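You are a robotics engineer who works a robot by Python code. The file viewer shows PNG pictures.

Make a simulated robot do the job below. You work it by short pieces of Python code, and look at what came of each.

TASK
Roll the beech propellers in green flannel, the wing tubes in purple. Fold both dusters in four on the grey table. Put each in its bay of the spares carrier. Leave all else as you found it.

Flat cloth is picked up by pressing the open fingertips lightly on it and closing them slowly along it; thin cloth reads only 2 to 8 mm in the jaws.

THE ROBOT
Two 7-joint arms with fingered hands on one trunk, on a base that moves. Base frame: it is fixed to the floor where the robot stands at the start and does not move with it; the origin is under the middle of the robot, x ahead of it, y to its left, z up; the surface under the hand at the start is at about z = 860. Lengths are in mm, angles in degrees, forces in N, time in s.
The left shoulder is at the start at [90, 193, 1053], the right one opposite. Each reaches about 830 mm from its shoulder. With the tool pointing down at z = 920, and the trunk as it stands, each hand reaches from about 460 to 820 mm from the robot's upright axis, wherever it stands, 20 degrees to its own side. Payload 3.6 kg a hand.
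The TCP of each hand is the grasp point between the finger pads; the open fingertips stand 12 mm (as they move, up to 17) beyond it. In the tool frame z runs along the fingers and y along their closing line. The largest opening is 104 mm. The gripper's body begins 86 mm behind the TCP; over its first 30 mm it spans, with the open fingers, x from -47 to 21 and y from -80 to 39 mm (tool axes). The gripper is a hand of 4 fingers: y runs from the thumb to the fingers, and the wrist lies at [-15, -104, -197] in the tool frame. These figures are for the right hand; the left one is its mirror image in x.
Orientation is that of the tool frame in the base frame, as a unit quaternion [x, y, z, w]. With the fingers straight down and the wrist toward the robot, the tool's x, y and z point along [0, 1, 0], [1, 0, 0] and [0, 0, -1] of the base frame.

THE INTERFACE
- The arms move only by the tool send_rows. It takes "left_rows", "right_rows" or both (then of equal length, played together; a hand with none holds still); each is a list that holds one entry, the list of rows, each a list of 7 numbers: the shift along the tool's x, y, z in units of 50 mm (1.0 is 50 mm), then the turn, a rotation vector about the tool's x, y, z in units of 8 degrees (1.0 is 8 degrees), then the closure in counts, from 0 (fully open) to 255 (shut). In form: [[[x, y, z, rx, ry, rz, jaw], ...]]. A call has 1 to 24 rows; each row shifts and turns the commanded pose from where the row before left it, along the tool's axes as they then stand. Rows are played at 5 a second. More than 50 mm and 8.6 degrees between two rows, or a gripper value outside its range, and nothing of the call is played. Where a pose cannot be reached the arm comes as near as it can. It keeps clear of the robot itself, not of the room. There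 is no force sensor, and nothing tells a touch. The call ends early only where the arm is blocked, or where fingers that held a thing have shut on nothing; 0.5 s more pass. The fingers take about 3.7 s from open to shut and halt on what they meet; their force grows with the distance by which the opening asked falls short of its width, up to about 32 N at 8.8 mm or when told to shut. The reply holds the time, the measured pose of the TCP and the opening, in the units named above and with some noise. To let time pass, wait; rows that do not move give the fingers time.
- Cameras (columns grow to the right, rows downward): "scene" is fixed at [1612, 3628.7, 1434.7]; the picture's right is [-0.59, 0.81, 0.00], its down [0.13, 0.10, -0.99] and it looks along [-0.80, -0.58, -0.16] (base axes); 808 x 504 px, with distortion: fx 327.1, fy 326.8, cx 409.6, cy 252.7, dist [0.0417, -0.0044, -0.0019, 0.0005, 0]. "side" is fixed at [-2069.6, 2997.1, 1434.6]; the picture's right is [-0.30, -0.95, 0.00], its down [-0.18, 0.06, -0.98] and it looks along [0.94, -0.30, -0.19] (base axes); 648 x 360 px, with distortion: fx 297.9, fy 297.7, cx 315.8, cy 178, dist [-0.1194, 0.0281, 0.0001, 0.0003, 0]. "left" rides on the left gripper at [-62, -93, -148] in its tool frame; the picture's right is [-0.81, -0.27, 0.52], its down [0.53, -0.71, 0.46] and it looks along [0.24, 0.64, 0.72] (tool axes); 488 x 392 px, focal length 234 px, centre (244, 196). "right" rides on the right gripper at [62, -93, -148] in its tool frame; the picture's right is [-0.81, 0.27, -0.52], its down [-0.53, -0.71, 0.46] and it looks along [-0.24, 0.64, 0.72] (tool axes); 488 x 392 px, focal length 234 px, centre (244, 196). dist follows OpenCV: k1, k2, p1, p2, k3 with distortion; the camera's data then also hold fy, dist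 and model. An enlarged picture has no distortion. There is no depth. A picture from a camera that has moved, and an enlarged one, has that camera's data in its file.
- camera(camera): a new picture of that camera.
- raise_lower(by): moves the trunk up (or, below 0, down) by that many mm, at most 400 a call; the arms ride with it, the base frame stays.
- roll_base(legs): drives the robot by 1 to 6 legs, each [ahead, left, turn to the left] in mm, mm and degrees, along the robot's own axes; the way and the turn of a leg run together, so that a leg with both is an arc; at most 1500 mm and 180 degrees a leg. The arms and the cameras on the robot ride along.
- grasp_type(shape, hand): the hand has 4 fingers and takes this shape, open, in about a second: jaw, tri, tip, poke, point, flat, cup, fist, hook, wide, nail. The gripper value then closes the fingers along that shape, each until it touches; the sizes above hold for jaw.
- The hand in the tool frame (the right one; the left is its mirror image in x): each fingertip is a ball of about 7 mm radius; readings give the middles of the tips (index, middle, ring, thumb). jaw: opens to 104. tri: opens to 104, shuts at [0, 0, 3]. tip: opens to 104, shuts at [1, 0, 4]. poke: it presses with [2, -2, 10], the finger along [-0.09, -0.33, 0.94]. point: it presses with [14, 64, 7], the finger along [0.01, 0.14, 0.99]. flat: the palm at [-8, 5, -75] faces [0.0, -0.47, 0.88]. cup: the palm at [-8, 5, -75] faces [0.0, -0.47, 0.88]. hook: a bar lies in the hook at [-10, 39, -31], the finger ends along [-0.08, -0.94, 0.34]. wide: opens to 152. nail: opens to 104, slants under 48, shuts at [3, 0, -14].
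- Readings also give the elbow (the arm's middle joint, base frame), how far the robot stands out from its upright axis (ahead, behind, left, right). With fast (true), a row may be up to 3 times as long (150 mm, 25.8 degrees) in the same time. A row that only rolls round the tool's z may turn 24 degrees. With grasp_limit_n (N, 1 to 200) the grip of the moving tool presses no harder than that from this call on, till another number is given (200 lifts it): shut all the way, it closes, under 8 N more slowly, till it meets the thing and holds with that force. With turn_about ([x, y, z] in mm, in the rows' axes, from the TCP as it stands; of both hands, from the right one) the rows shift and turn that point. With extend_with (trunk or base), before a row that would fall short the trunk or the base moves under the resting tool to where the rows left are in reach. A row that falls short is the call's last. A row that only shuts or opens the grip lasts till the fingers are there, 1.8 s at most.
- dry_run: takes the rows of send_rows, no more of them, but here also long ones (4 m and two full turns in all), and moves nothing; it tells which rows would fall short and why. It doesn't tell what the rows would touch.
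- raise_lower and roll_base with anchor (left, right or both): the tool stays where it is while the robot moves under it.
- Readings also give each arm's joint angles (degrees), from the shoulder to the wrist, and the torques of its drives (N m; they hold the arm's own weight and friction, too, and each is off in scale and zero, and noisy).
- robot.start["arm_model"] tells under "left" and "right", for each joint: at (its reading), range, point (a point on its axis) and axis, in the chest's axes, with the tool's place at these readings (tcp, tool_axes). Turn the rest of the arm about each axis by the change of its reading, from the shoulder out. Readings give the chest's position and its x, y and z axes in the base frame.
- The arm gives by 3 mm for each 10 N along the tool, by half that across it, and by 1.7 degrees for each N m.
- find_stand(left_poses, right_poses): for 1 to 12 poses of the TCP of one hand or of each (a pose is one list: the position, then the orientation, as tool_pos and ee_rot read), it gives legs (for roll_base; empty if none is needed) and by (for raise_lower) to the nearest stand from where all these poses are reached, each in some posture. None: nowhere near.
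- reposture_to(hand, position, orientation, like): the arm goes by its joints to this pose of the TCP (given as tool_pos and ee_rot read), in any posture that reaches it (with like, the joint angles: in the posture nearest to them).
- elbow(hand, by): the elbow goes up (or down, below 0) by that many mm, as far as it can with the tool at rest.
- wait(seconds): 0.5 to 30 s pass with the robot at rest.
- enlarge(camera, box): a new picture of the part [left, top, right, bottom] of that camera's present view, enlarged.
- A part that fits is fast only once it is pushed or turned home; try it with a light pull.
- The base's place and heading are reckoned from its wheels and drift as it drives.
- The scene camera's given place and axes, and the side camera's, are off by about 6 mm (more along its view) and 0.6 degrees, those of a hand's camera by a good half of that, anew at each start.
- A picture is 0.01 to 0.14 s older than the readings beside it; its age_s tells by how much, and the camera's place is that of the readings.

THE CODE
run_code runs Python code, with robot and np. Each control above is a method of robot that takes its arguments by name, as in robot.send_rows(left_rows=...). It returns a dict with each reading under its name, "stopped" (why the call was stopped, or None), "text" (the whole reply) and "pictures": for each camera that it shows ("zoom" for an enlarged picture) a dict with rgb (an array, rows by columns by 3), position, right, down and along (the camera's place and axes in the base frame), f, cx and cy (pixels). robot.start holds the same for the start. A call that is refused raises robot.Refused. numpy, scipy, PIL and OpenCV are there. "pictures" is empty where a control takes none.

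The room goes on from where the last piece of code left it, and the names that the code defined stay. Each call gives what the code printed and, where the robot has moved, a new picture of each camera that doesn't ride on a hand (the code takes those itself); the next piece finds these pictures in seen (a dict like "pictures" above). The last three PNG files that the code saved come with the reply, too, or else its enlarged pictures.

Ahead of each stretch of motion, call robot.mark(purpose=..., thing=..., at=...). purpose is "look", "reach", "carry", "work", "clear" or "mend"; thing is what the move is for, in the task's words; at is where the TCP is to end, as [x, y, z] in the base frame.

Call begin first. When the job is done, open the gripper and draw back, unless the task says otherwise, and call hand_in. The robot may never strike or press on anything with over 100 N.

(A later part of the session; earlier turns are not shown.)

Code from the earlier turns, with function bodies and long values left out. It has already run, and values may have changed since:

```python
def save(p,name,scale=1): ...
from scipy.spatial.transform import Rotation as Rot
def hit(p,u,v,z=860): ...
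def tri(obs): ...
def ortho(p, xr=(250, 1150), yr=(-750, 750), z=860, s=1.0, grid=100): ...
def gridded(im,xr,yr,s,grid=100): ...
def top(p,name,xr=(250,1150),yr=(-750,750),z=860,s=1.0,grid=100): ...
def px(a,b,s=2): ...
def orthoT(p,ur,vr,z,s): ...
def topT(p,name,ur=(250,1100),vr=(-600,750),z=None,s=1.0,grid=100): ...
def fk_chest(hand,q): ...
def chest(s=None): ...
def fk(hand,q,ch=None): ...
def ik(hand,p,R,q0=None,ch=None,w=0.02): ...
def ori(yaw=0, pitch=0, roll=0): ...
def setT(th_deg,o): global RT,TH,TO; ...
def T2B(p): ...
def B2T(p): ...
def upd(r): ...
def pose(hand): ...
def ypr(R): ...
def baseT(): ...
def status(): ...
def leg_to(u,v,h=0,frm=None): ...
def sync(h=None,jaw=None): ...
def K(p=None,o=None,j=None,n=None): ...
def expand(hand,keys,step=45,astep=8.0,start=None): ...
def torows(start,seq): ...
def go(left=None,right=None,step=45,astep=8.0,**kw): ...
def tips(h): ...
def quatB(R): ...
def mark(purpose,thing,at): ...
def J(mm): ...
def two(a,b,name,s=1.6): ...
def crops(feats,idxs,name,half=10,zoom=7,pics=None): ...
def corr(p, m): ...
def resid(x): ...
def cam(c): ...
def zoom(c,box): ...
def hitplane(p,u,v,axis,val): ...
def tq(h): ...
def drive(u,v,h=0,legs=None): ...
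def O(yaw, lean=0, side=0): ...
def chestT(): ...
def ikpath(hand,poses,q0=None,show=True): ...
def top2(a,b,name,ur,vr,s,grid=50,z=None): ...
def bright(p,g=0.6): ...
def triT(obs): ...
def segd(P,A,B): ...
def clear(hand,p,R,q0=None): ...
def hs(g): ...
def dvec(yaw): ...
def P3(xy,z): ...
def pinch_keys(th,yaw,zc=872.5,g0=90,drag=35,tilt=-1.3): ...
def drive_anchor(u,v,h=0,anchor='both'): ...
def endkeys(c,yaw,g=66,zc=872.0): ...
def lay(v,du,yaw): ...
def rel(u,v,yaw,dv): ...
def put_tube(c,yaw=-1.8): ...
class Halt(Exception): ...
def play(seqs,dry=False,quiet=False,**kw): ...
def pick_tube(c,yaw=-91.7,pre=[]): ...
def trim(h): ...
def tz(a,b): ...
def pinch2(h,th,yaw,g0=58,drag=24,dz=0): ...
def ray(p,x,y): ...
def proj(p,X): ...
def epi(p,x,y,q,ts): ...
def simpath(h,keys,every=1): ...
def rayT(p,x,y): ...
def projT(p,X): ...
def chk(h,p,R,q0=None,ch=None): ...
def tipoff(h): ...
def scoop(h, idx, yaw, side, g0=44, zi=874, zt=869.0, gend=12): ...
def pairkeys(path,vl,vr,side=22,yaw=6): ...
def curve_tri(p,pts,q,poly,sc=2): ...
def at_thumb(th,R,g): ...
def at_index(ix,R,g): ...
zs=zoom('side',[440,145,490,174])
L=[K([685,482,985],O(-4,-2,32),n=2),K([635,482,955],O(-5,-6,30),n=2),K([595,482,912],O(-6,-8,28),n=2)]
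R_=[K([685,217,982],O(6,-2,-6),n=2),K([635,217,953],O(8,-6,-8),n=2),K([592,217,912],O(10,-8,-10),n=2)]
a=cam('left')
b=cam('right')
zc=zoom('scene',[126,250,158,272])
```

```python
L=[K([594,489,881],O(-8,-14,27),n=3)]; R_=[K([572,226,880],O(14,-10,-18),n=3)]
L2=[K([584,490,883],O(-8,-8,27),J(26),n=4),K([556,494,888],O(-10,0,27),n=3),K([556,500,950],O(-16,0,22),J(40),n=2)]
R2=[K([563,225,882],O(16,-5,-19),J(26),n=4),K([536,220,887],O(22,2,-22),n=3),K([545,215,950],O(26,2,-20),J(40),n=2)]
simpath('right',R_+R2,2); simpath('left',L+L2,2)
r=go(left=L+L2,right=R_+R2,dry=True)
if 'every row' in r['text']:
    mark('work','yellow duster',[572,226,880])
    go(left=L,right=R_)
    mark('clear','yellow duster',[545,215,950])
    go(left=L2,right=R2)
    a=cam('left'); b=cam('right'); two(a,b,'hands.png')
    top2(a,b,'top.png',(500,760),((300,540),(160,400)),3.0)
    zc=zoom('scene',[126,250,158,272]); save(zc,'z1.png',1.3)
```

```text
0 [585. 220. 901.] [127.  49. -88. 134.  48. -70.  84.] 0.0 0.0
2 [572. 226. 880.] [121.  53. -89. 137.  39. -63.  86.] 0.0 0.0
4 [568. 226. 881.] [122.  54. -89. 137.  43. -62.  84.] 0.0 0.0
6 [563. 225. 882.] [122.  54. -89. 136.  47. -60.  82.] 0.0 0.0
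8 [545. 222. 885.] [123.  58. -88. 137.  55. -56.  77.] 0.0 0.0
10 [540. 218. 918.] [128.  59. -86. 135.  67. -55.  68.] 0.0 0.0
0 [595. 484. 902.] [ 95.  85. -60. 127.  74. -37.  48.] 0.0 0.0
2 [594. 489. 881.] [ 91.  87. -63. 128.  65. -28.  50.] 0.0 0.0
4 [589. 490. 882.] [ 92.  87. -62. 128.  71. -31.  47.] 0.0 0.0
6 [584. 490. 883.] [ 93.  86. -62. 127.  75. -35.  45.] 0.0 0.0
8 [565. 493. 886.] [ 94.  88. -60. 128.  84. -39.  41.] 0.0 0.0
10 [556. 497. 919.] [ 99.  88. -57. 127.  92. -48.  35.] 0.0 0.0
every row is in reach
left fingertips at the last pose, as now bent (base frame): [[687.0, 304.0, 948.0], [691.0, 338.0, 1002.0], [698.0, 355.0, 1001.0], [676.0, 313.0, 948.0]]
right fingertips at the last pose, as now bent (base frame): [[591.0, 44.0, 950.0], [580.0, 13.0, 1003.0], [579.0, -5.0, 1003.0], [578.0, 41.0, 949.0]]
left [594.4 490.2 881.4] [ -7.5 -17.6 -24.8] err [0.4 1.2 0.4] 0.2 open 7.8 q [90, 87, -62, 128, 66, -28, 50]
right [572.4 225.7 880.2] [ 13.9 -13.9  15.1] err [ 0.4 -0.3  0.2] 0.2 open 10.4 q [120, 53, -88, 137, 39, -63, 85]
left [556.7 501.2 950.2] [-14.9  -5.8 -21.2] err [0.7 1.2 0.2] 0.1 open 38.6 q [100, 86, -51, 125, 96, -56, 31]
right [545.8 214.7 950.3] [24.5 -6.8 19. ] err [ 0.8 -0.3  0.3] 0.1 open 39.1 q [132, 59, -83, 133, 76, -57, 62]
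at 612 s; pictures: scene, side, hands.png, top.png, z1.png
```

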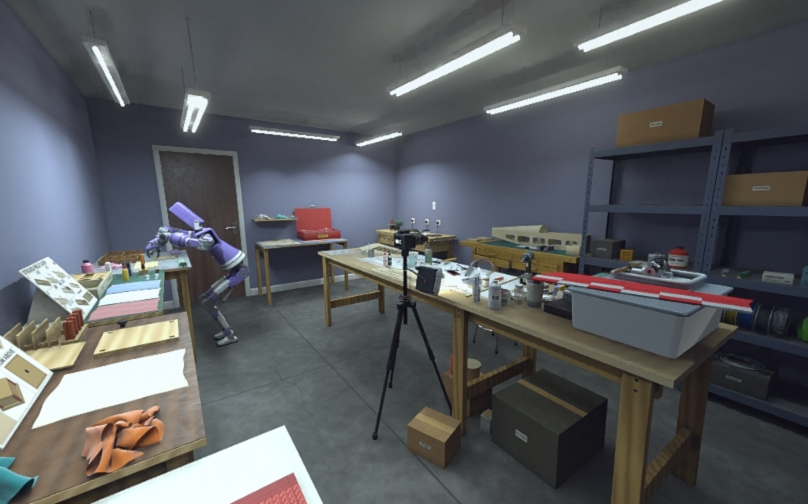

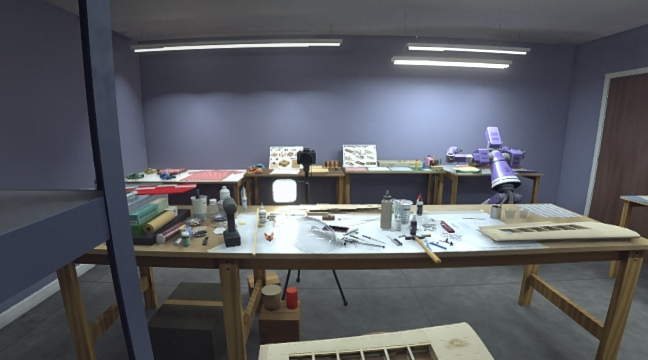

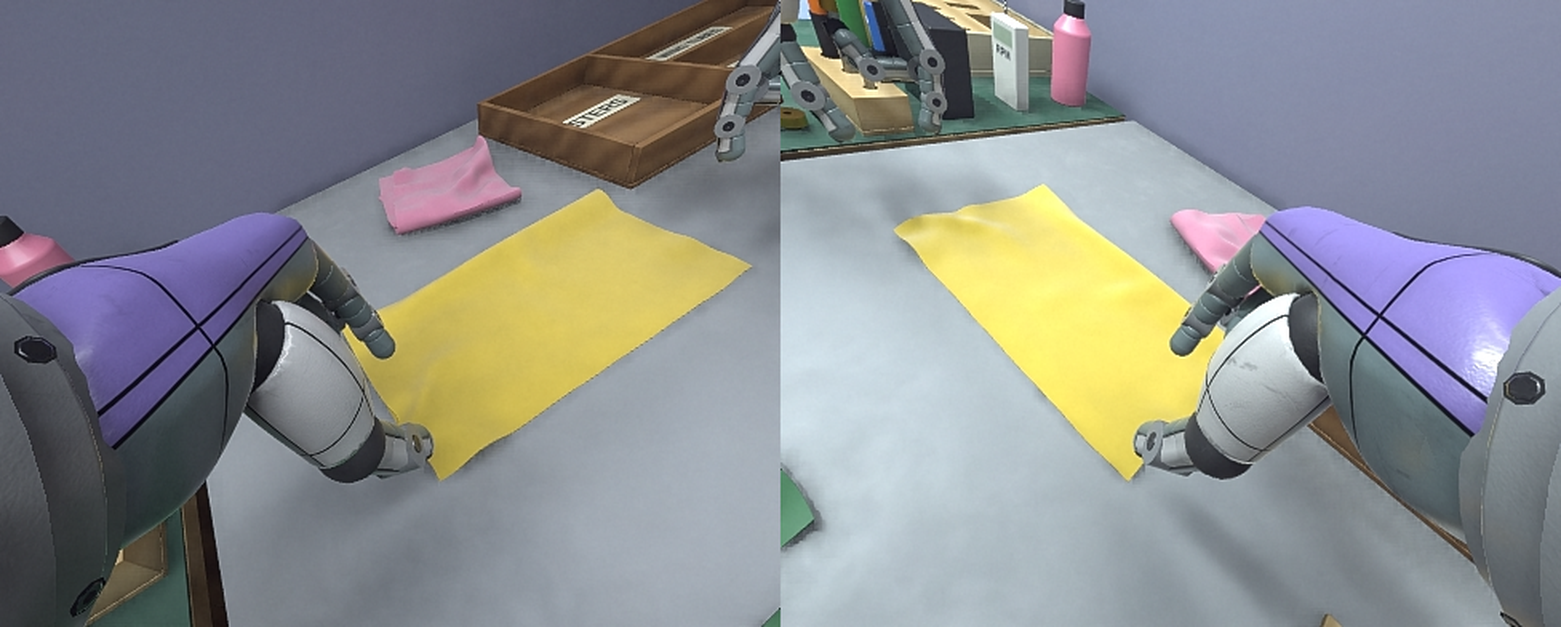

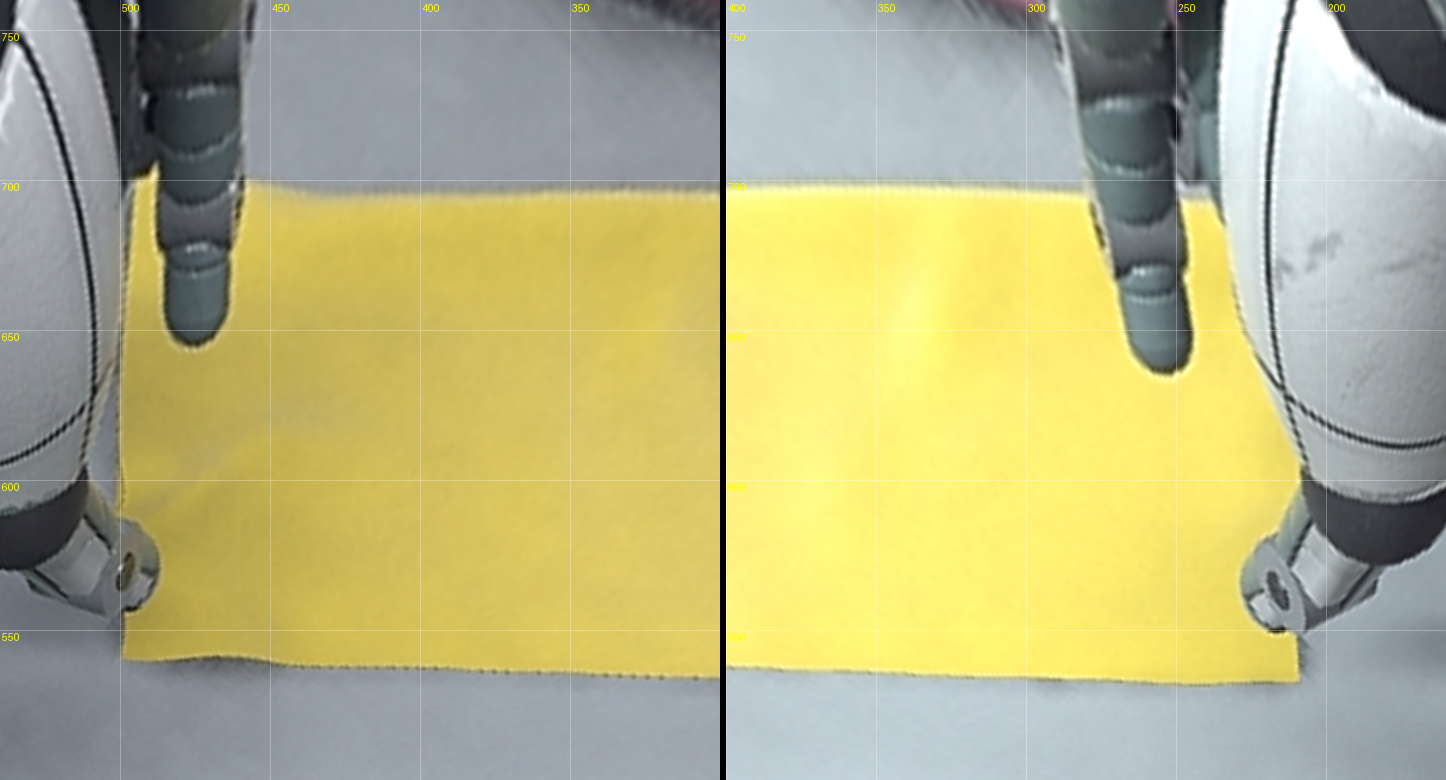

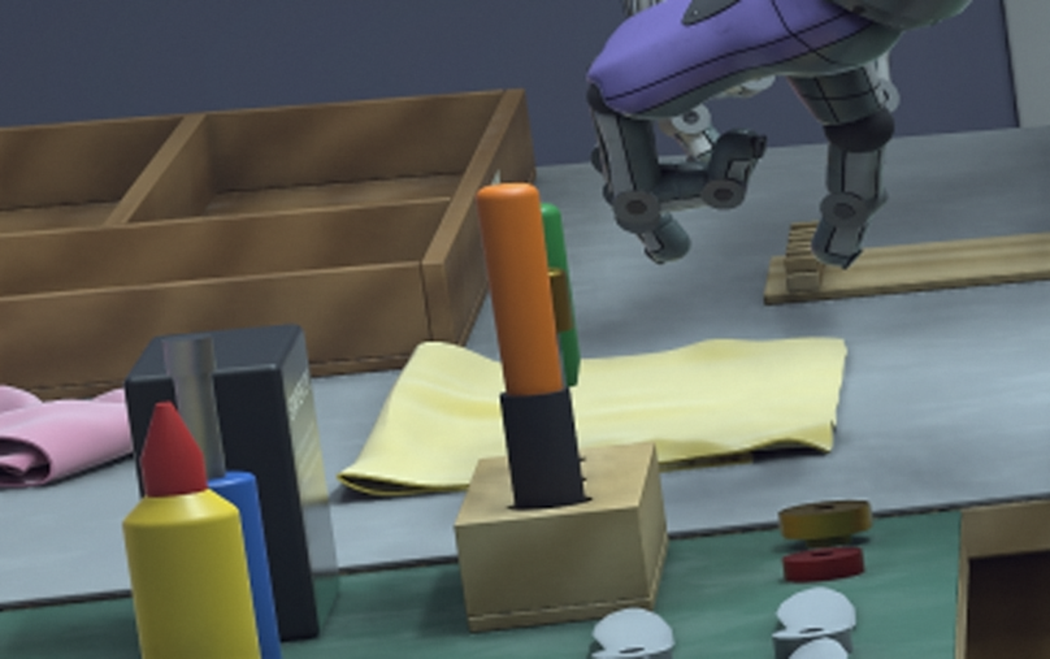

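```python
vm=354.5; g0=66
RLm=O(-90,3)@Rot.identity().as_matrix(); RLm=ori(-90,-1.0,0); RRm=ori(90,-1.0,-20)
pl=np.array([679,vm-2,877.]); pr=np.array([574,vm+2,877.])
L=[K([630,450,965],ori(-55,-2,-8),J(56),n=5),K(pl+[0,8,35],RLm,J(g0),n=5),K(pl+[0,0,3],n=3)]
R_=[K([555,270,955],ori(60,-2,0),J(56),n=5),K(pr+[0,-8,35],RRm,J(g0),n=5),K(pr+[0,0,3],n=3)]
simpath('left',L,4); simpath('right',R_,4); clear('left',pl,RLm)
r=go(left=L+[K(pl,j=255)],right=R_+[K(pr,j=255)],dry=True)
```

```text
0 [568. 492. 952.] [102.  80. -51. 121.  98. -60.  23.] 0.0 0.0
4 [618. 458. 962.] [111.  59. -52. 101. 102. -77.  -5.] 0.0 0.0
8 [659. 396. 933.] [113.  41. -56.  83. 102. -84. -34.] 0.0 0.0
12 [679. 355. 891.] [112.  31. -59.  73. 101. -85. -51.] 0.0 0.0
0 [547. 226. 951.] [133.  55. -83. 130.  79. -57.  54.] 0.0 0.0
4 [555. 270. 955.] [135.  41. -83. 118.  90. -61.  21.] 0.0 0.0
8 [570. 333. 921.] [132.  30. -87. 114.  82. -55.  -1.] 0.0 0.0
12 [574. 356. 880.] [128.  26. -90. 112.  76. -51.  -5.] 0.0 0.0
[679. 352. 877.] [111.  31. -61.  73. 102. -83. -51.] 0.0 q6pt [ 694.  460. 1072.] q7pt [ 694.  426. 1029.] {'green': (155, 246, 247), 'orange': (259, 350, 350)}
every row is in reach
left fingertips at the last pose, as now bent (base frame): [[746.0, 107.0, 873.0], [764.0, 134.0, 924.0], [781.0, 133.0, 932.0], [763.0, 159.0, 873.0]]
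right fingertips at the last pose, as now bent (base frame): [[664.0, 193.0, 874.0], [646.0, 165.0, 924.0], [657.0, 158.0, 938.0], [647.0, 141.0, 874.0]]
at 612 s; pictures: scene, side
```

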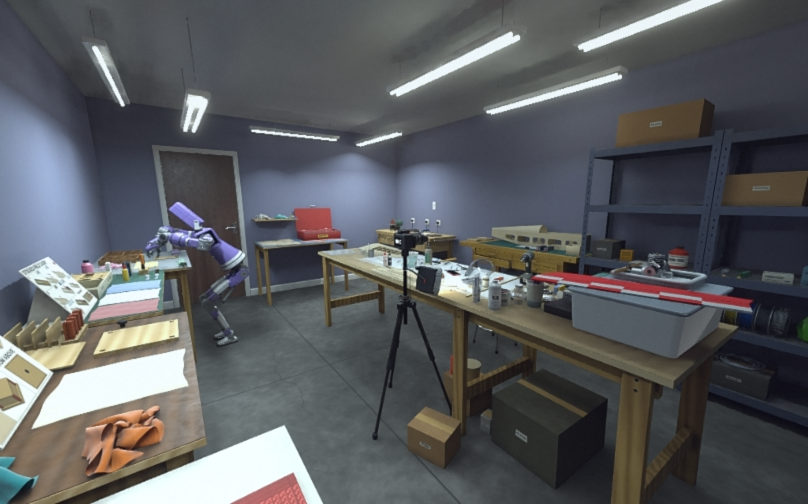

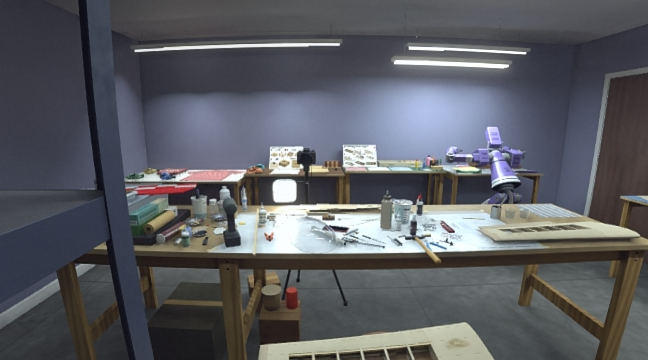

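```python
mark('reach','yellow duster',pr)
go(left=L,right=R_)
go(left=[K(pl+[0,0,-1.0],n=2)],right=[K(pr+[0,0,-1.5],n=2)])
print(tips('left')[[0,3]].round(1),tips('right')[[0,3]].round(1))
a=cam('left'); b=cam('right'); two(a,b,'hands.png')
zc=zoom('scene',[122,235,158,272]); save(zc,'z1.png',1.3)
```

```text
left [679.4 353.8 880.2] [-90.1  -0.8  -0.2] err [0.4 1.3 0.2] 0.3 open 65.5 q [111, 31, -60, 73, 102, -84, -52]
right [574.6 356.4 879.6] [ 90.   -0.8 -19.8] err [ 0.6 -0.1 -0.4] 0.3 open 65.0 q [128, 26, -90, 112, 76, -51, -5]
left [679.5 353.7 876.2] [-90.1  -0.8  -0.2] err [0.5 1.2 0.2] 0.3 open 65.5 q [111, 31, -60, 73, 101, -84, -52]
right [574.7 356.3 875.7] [ 90.   -0.8 -19.8] err [ 0.7 -0.2  0.2] 0.3 open 65.0 q [129, 26, -92, 112, 76, -50, -5]
[[679.7 313.5 872.5]
 [679.6 395.2 872.8]] [[575.9 396.1 872.5]
 [575.7 315.6 872.2]]
at 616 s; pictures: scene, side, hands.png, z1.png
```

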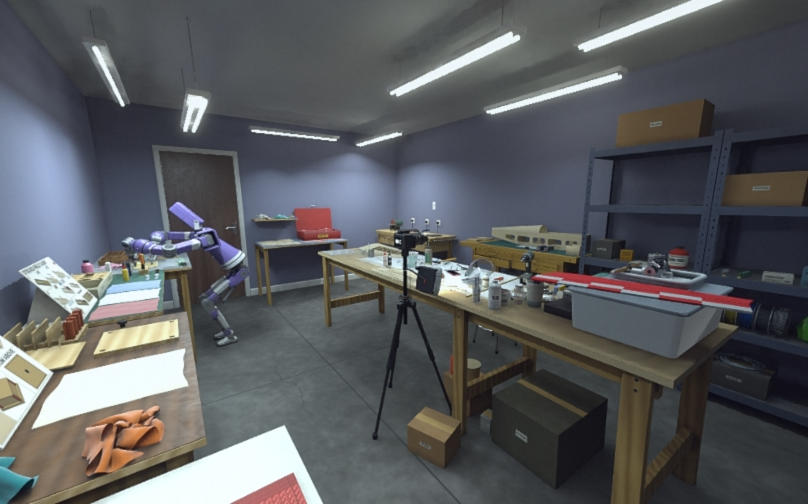

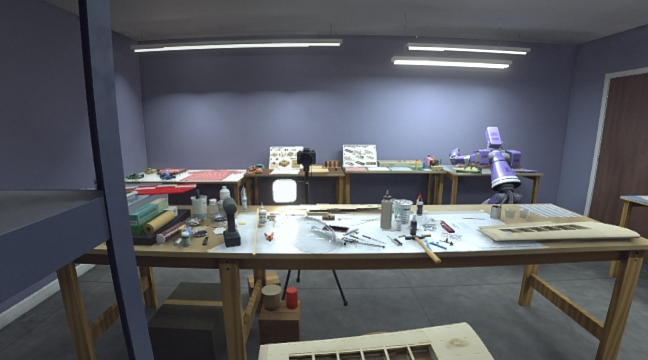

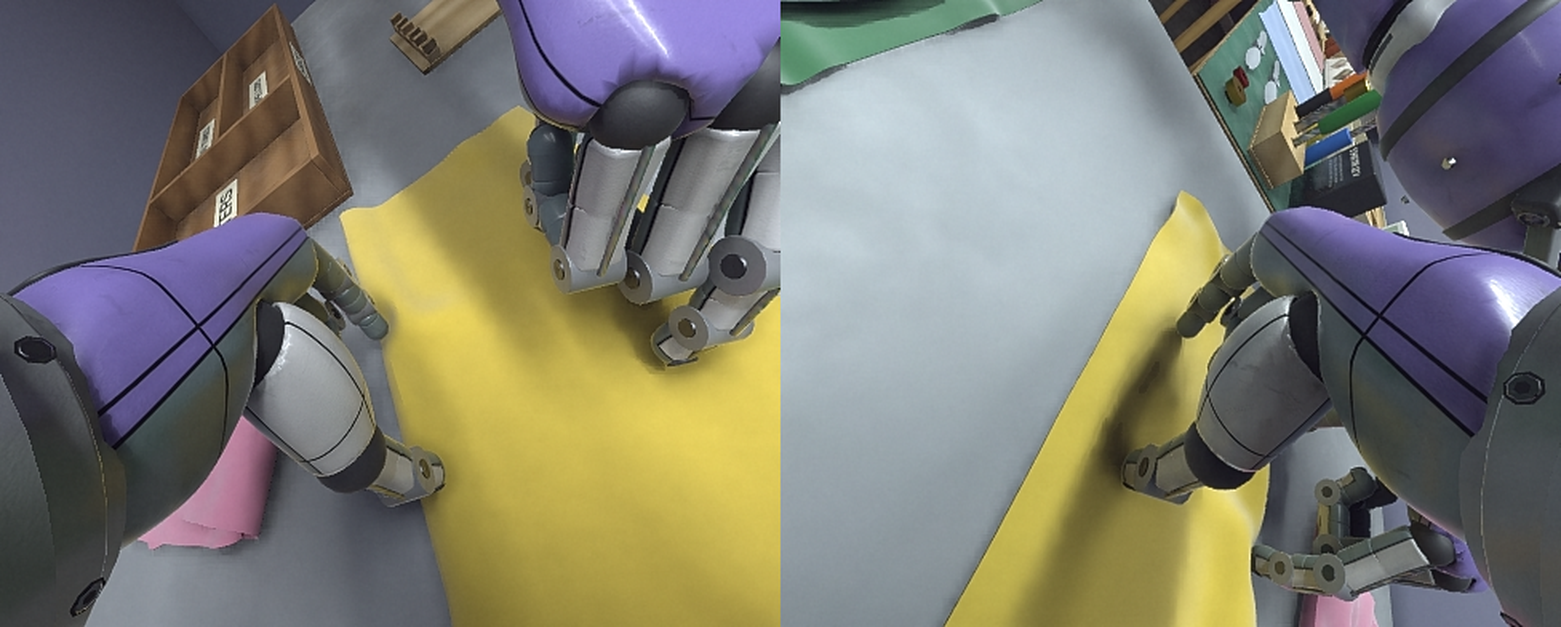

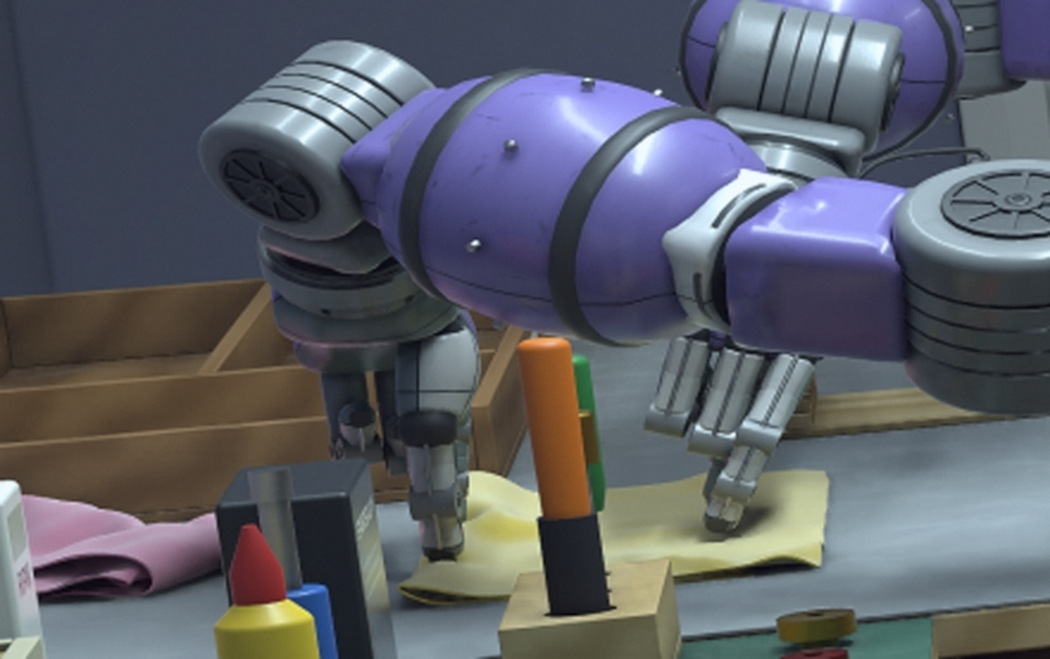

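```python
for pt in [(345,215),(383,330),(425,500),(452,625)]: print(B2T(hit(a,pt[0]/1.6,pt[1]/1.6,865)).round())
pl=np.array([666,353.2,874.6]); pr=np.array([570,355,874.2])
go(left=[K([676,353,884],n=1),K(pl+[0,0,9],n=1),K(pl,n=3)],right=[K(n=1),K(pr+[0,0,3],n=1),K(pr,n=3)])
print(tips('left')[[0,3]].round(1),tips('right')[[0,3]].round(1))
a=cam('left'); b=cam('right'); two(a,b,'hands.png')
```

```text
[677. 188. 865.]
[679. 310. 865.]
[687. 402. 865.]
[692. 443. 865.]
left [666.5 354.2 874.4] [-90.1  -0.8  -0.2] err [ 0.5  1.  -0.2] 0.3 open 65.5 q [110, 33, -60, 77, 101, -83, -49]
right [570.6 354.8 874.4] [ 90.   -0.8 -19.8] err [ 0.6 -0.2  0.2] 0.3 open 65.0 q [129, 26, -92, 113, 75, -50, -4]
[[666.7 314.1 870.7]
 [666.6 395.7 871. ]] [[571.9 394.7 871.2]
 [571.7 314.2 870.9]]
at 617 s; pictures: scene, side, hands.png
```

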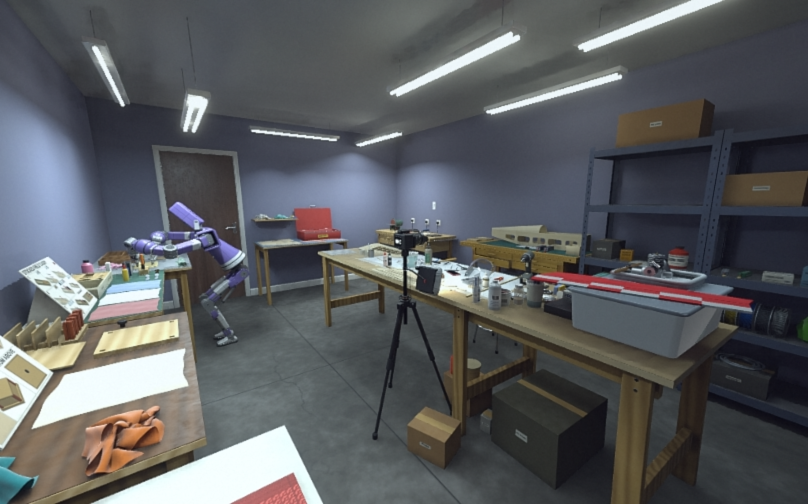

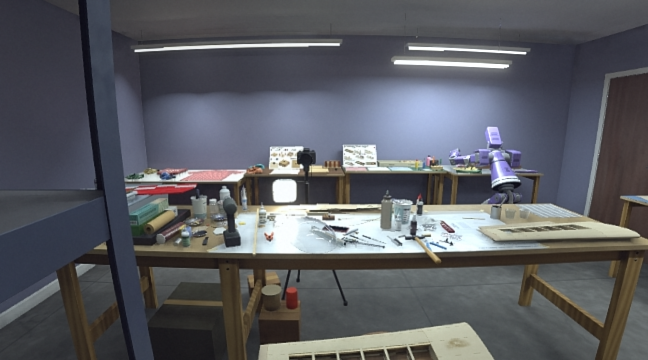

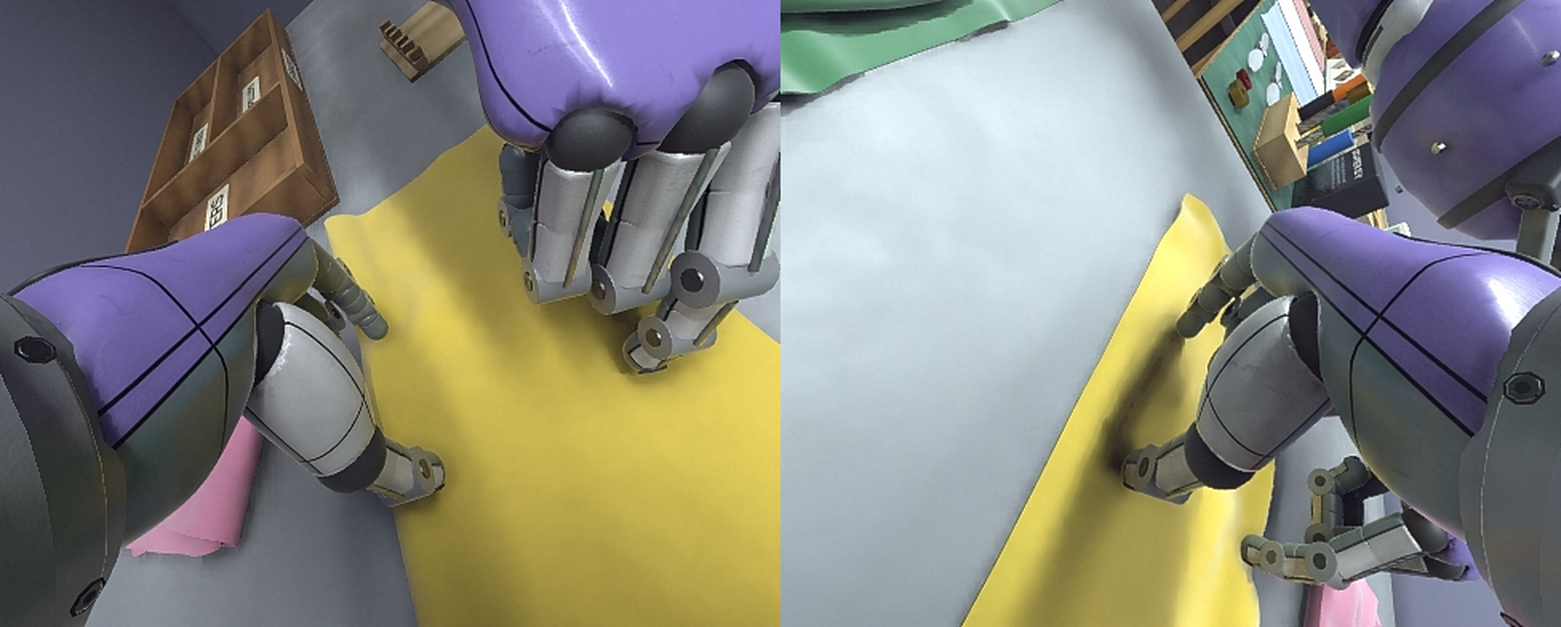

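```python
mark('work','yellow duster',[570,355,873])
go(left=[K(pl+[0,0,-2.0],n=2)],right=[K(pr+[0,0,-1.8],n=2)])
print(tips('left')[[0,3]].round(1),tips('right')[[0,3]].round(1))
go(left=[K(pl+[0,0,-2.2],j=J(36),n=9)],right=[K(pr+[0,0,-2.0],j=J(36),n=9)])
print(tips('left')[[0,3]].round(1),tips('right')[[0,3]].round(1))
a=cam('left'); b=cam('right'); two(a,b,'hands.png')
zs=zoom('side',[452,158,484,174]); save(zs,'z3.png',1.5)
top2(a,b,'top.png',(500,740),((180,420),(290,530)),3.0,z=864)
```

```text
left [666.5 354.2 873.3] [-90.1  -0.8  -0.1] err [0.5 1.  0.7] 0.2 open 65.8 q [110, 33, -60, 77, 101, -83, -50]
right [570.4 354.7 873.1] [ 90.   -0.8 -19.8] err [ 0.4 -0.3  0.7] 0.3 open 65.0 q [128, 26, -92, 113, 75, -50, -4]
[[666.8 314.1 869.6]
 [666.6 395.7 869.9]] [[571.7 394.6 869.9]
 [571.5 314.1 869.6]]
left [666.4 354.2 872.4] [-90.1  -0.8  -0.2] err [0.4 1.  0. ] 0.3 open 30.7 q [109, 33, -60, 77, 101, -83, -50]
right [570.4 354.8 873. ] [ 90.   -0.8 -19.8] err [ 0.4 -0.2  0.8] 0.3 open 23.2 q [128, 26, -92, 113, 75, -50, -4]
[[665.  339.3 870.1]
 [664.9 368.1 870.7]] [[571.5 372.  870.2]
 [571.1 337.6 870.5]]
at 625 s; pictures: scene, side, hands.png, z3.png, top.png
```

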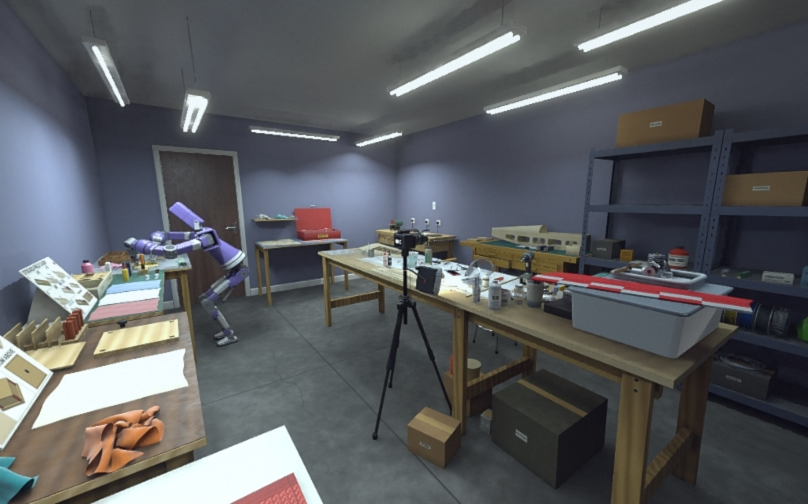

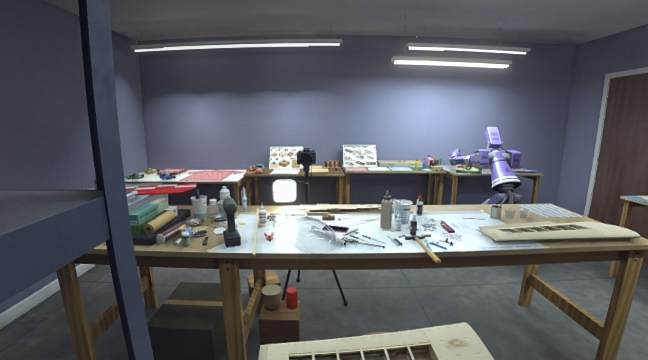

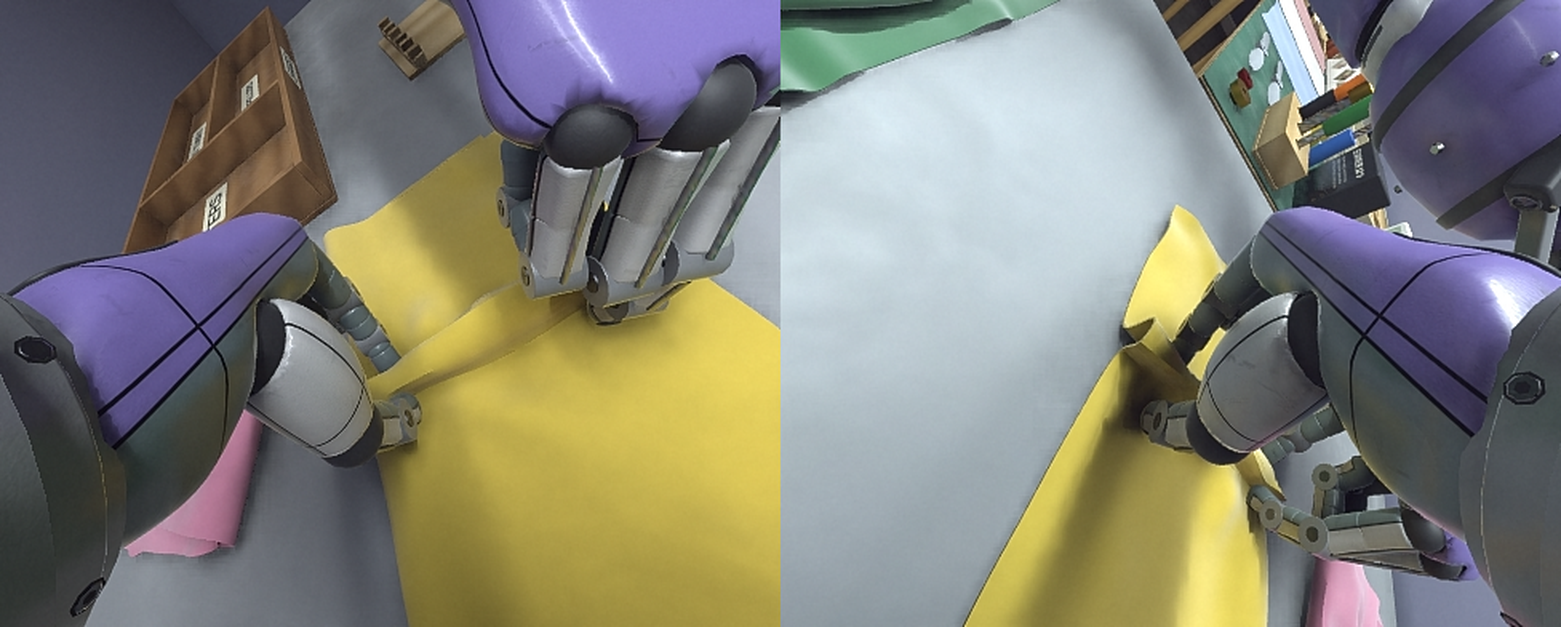

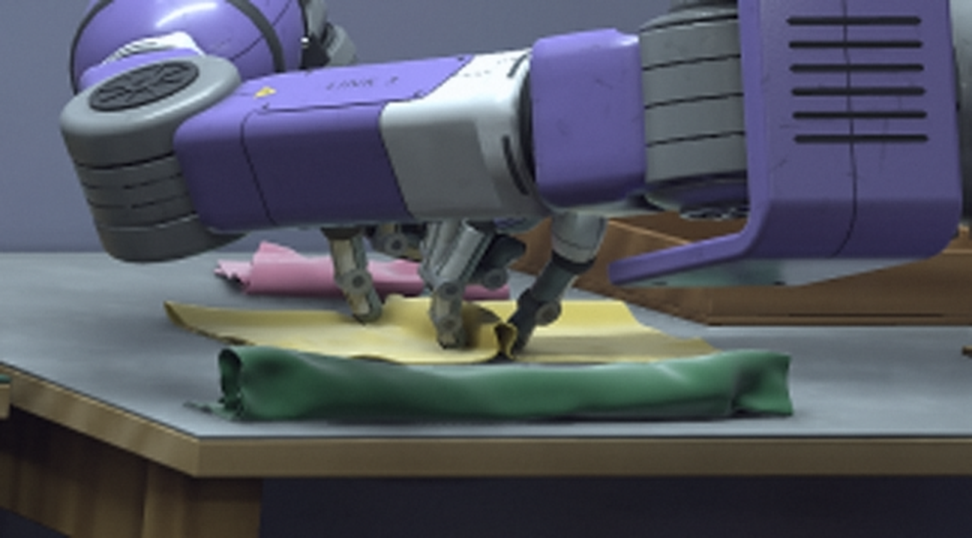

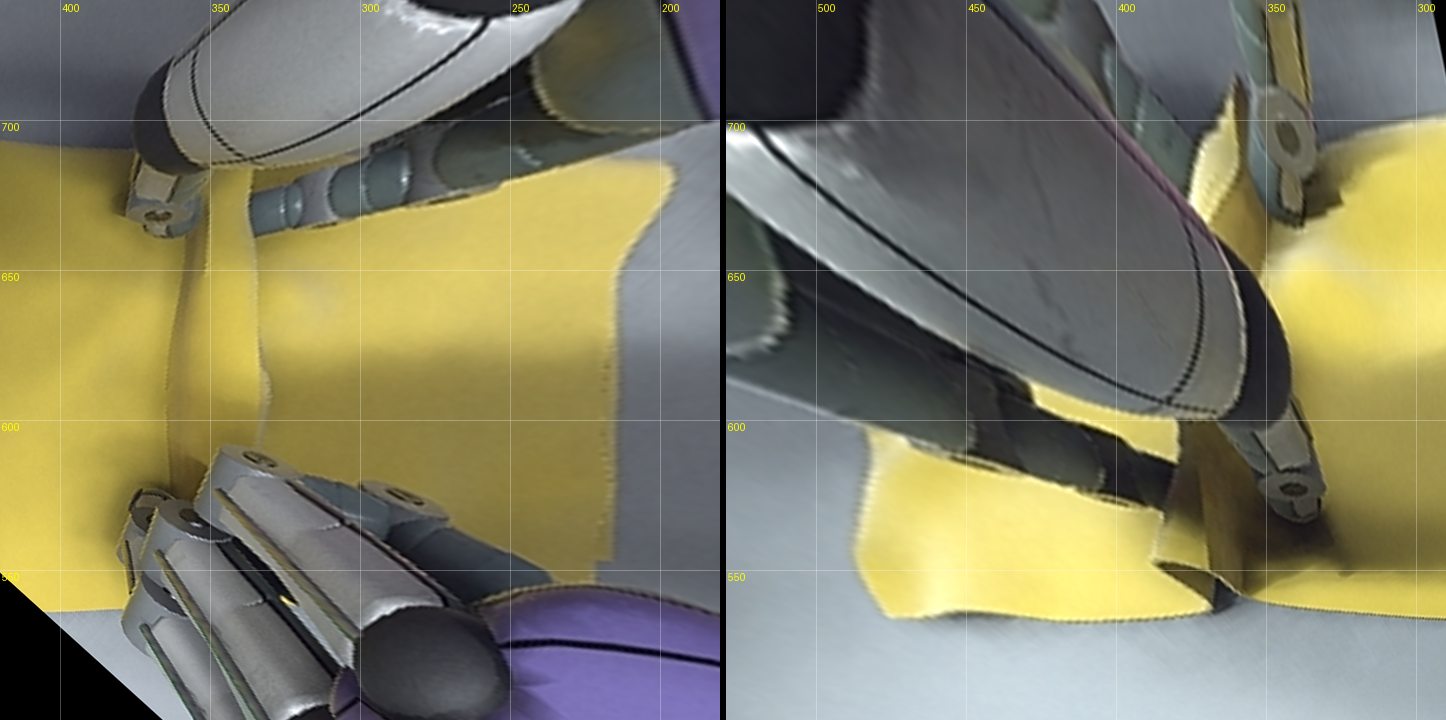

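```python
go(left=[K(pl+[0,0,-2.0],j=J(2),n=5),K(j=255)],right=[K(pr+[0,0,-1.8],j=J(2),n=5),K(j=255)])
go(left=[K(pl+[0,0,40],n=3)],right=[K(pr+[0,0,40],n=3)])
a=cam('left'); b=cam('right'); two(a,b,'hands.png')
zs=zoom('side',[452,156,484,174]); save(zs,'z3.png',1.5)
```

```text
left [666.2 354.1 872.9] [-90.1  -0.8  -0.2] err [0.2 0.9 0.3] 0.3 open 11.6 q [109, 33, -60, 77, 101, -83, -50]
right [570.6 354.7 873.2] [ 90.   -0.8 -19.8] err [ 0.6 -0.3  0.8] 0.3 open 10.7 q [128, 26, -92, 113, 75, -50, -4]
left [666.9 353.9 914.3] [-90.1  -0.8  -0.2] err [ 0.9  0.7 -0.3] 0.3 open 5.5 q [114, 33, -60, 76, 103, -86, -47]
right [570.8 354.6 914.5] [ 90.   -0.8 -19.8] err [ 0.8 -0.4  0.3] 0.3 open 9.0 q [132, 26, -88, 112, 81, -53, -6]
at 629 s; pictures: scene, side, hands.png, z3.png
```

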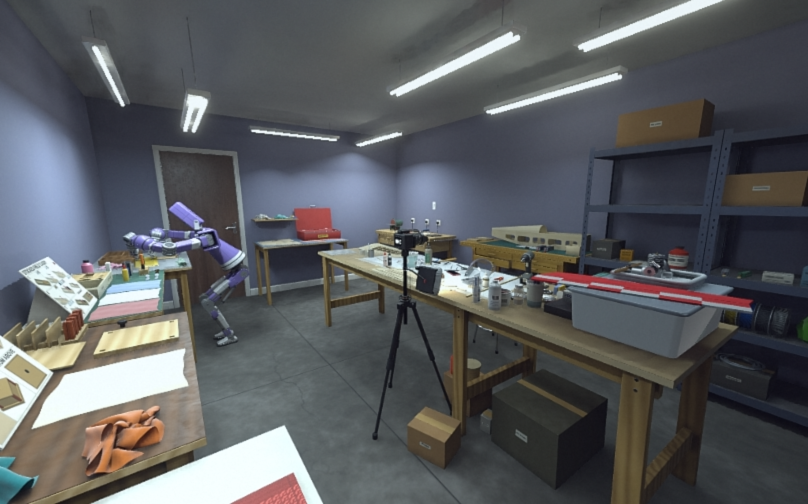

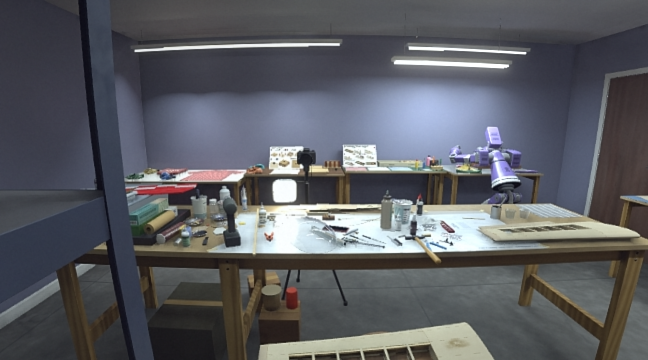

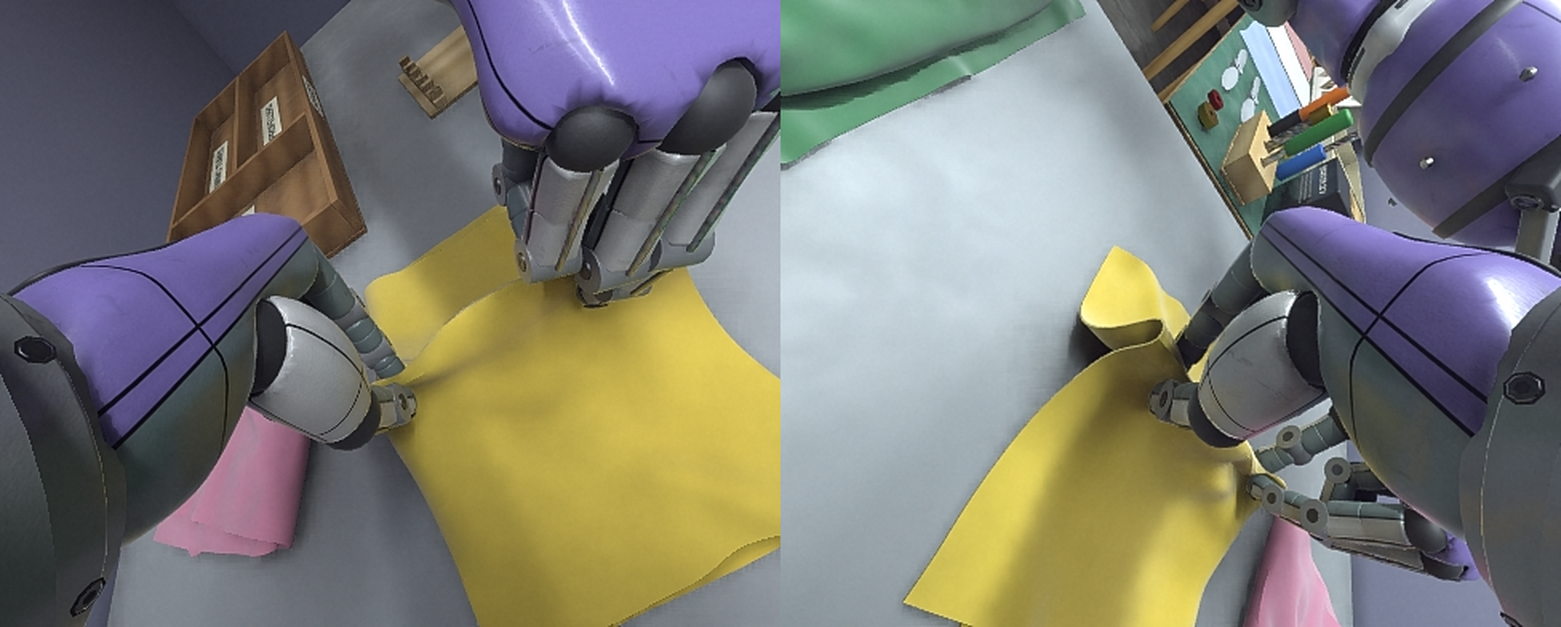

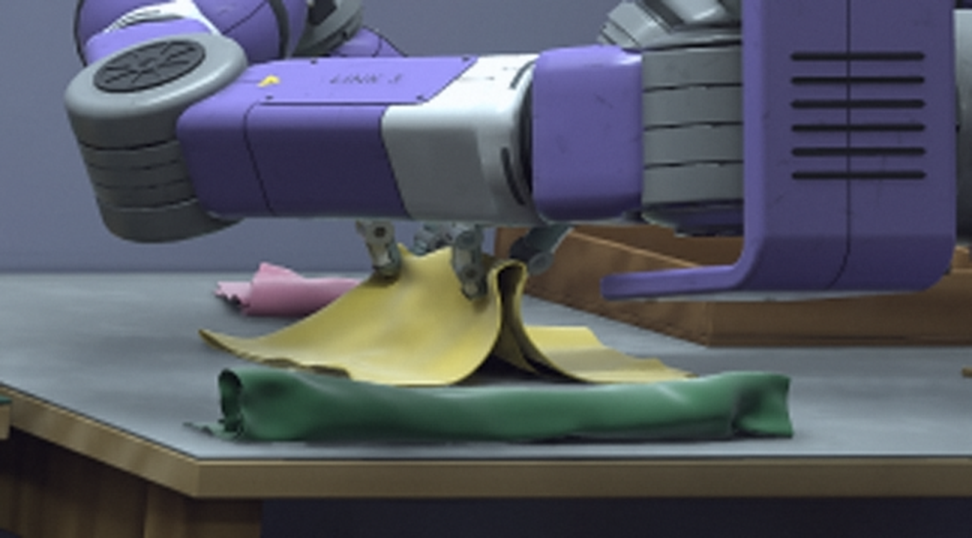

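```python
L=[K([667,400,1015],ori(-90,0,0),n=5)]; R_=[K([569,401,1015],ori(90,0,-20),n=5)]
clear('left',[667,400,1015],ori(-90,0,0))
r=go(left=L,right=R_,dry=True)
if 'every row' in r['text']:
    go(left=L,right=R_)
    a=cam('left'); b=cam('right'); two(a,b,'hands.png')
    zs=zoom('side',[448,150,484,174]); save(zs,'z3.png',1.5)
    zc=zoom('scene',[125,238,158,272]); save(zc,'z1.png',1.3)
```

```text
[ 667  400 1015] [126.  33. -57.  68. 108. -98. -48.] 0.0 q6pt [ 682.  504. 1212.] q7pt [ 682.  471. 1168.] {'green': (182, 279, 285), 'orange': (261, 360, 360)}
every row is in reach
left fingertips at the last pose, as now bent (base frame): [[754.0, 175.0, 1012.0], [766.0, 182.0, 1074.0], [783.0, 177.0, 1081.0], [760.0, 189.0, 1013.0]]
right fingertips at the last pose, as now bent (base frame): [[666.0, 219.0, 1012.0], [652.0, 213.0, 1074.0], [664.0, 206.0, 1087.0], [662.0, 204.0, 1014.0]]
left [ 667.7  400.9 1015. ] [-90.1  -0.3  -0.2] err [0.7 0.9 0. ] 0.3 open 5.5 q [126, 33, -56, 67, 108, -99, -48]
right [ 569.9  401.2 1015.3] [ 90.   -0.2 -19.9] err [0.9 0.2 0.3] 0.2 open 9.3 q [142, 16, -81, 99, 93, -62, -8]
at 632 s; pictures: scene, side, hands.png, z3.png, z1.png
```

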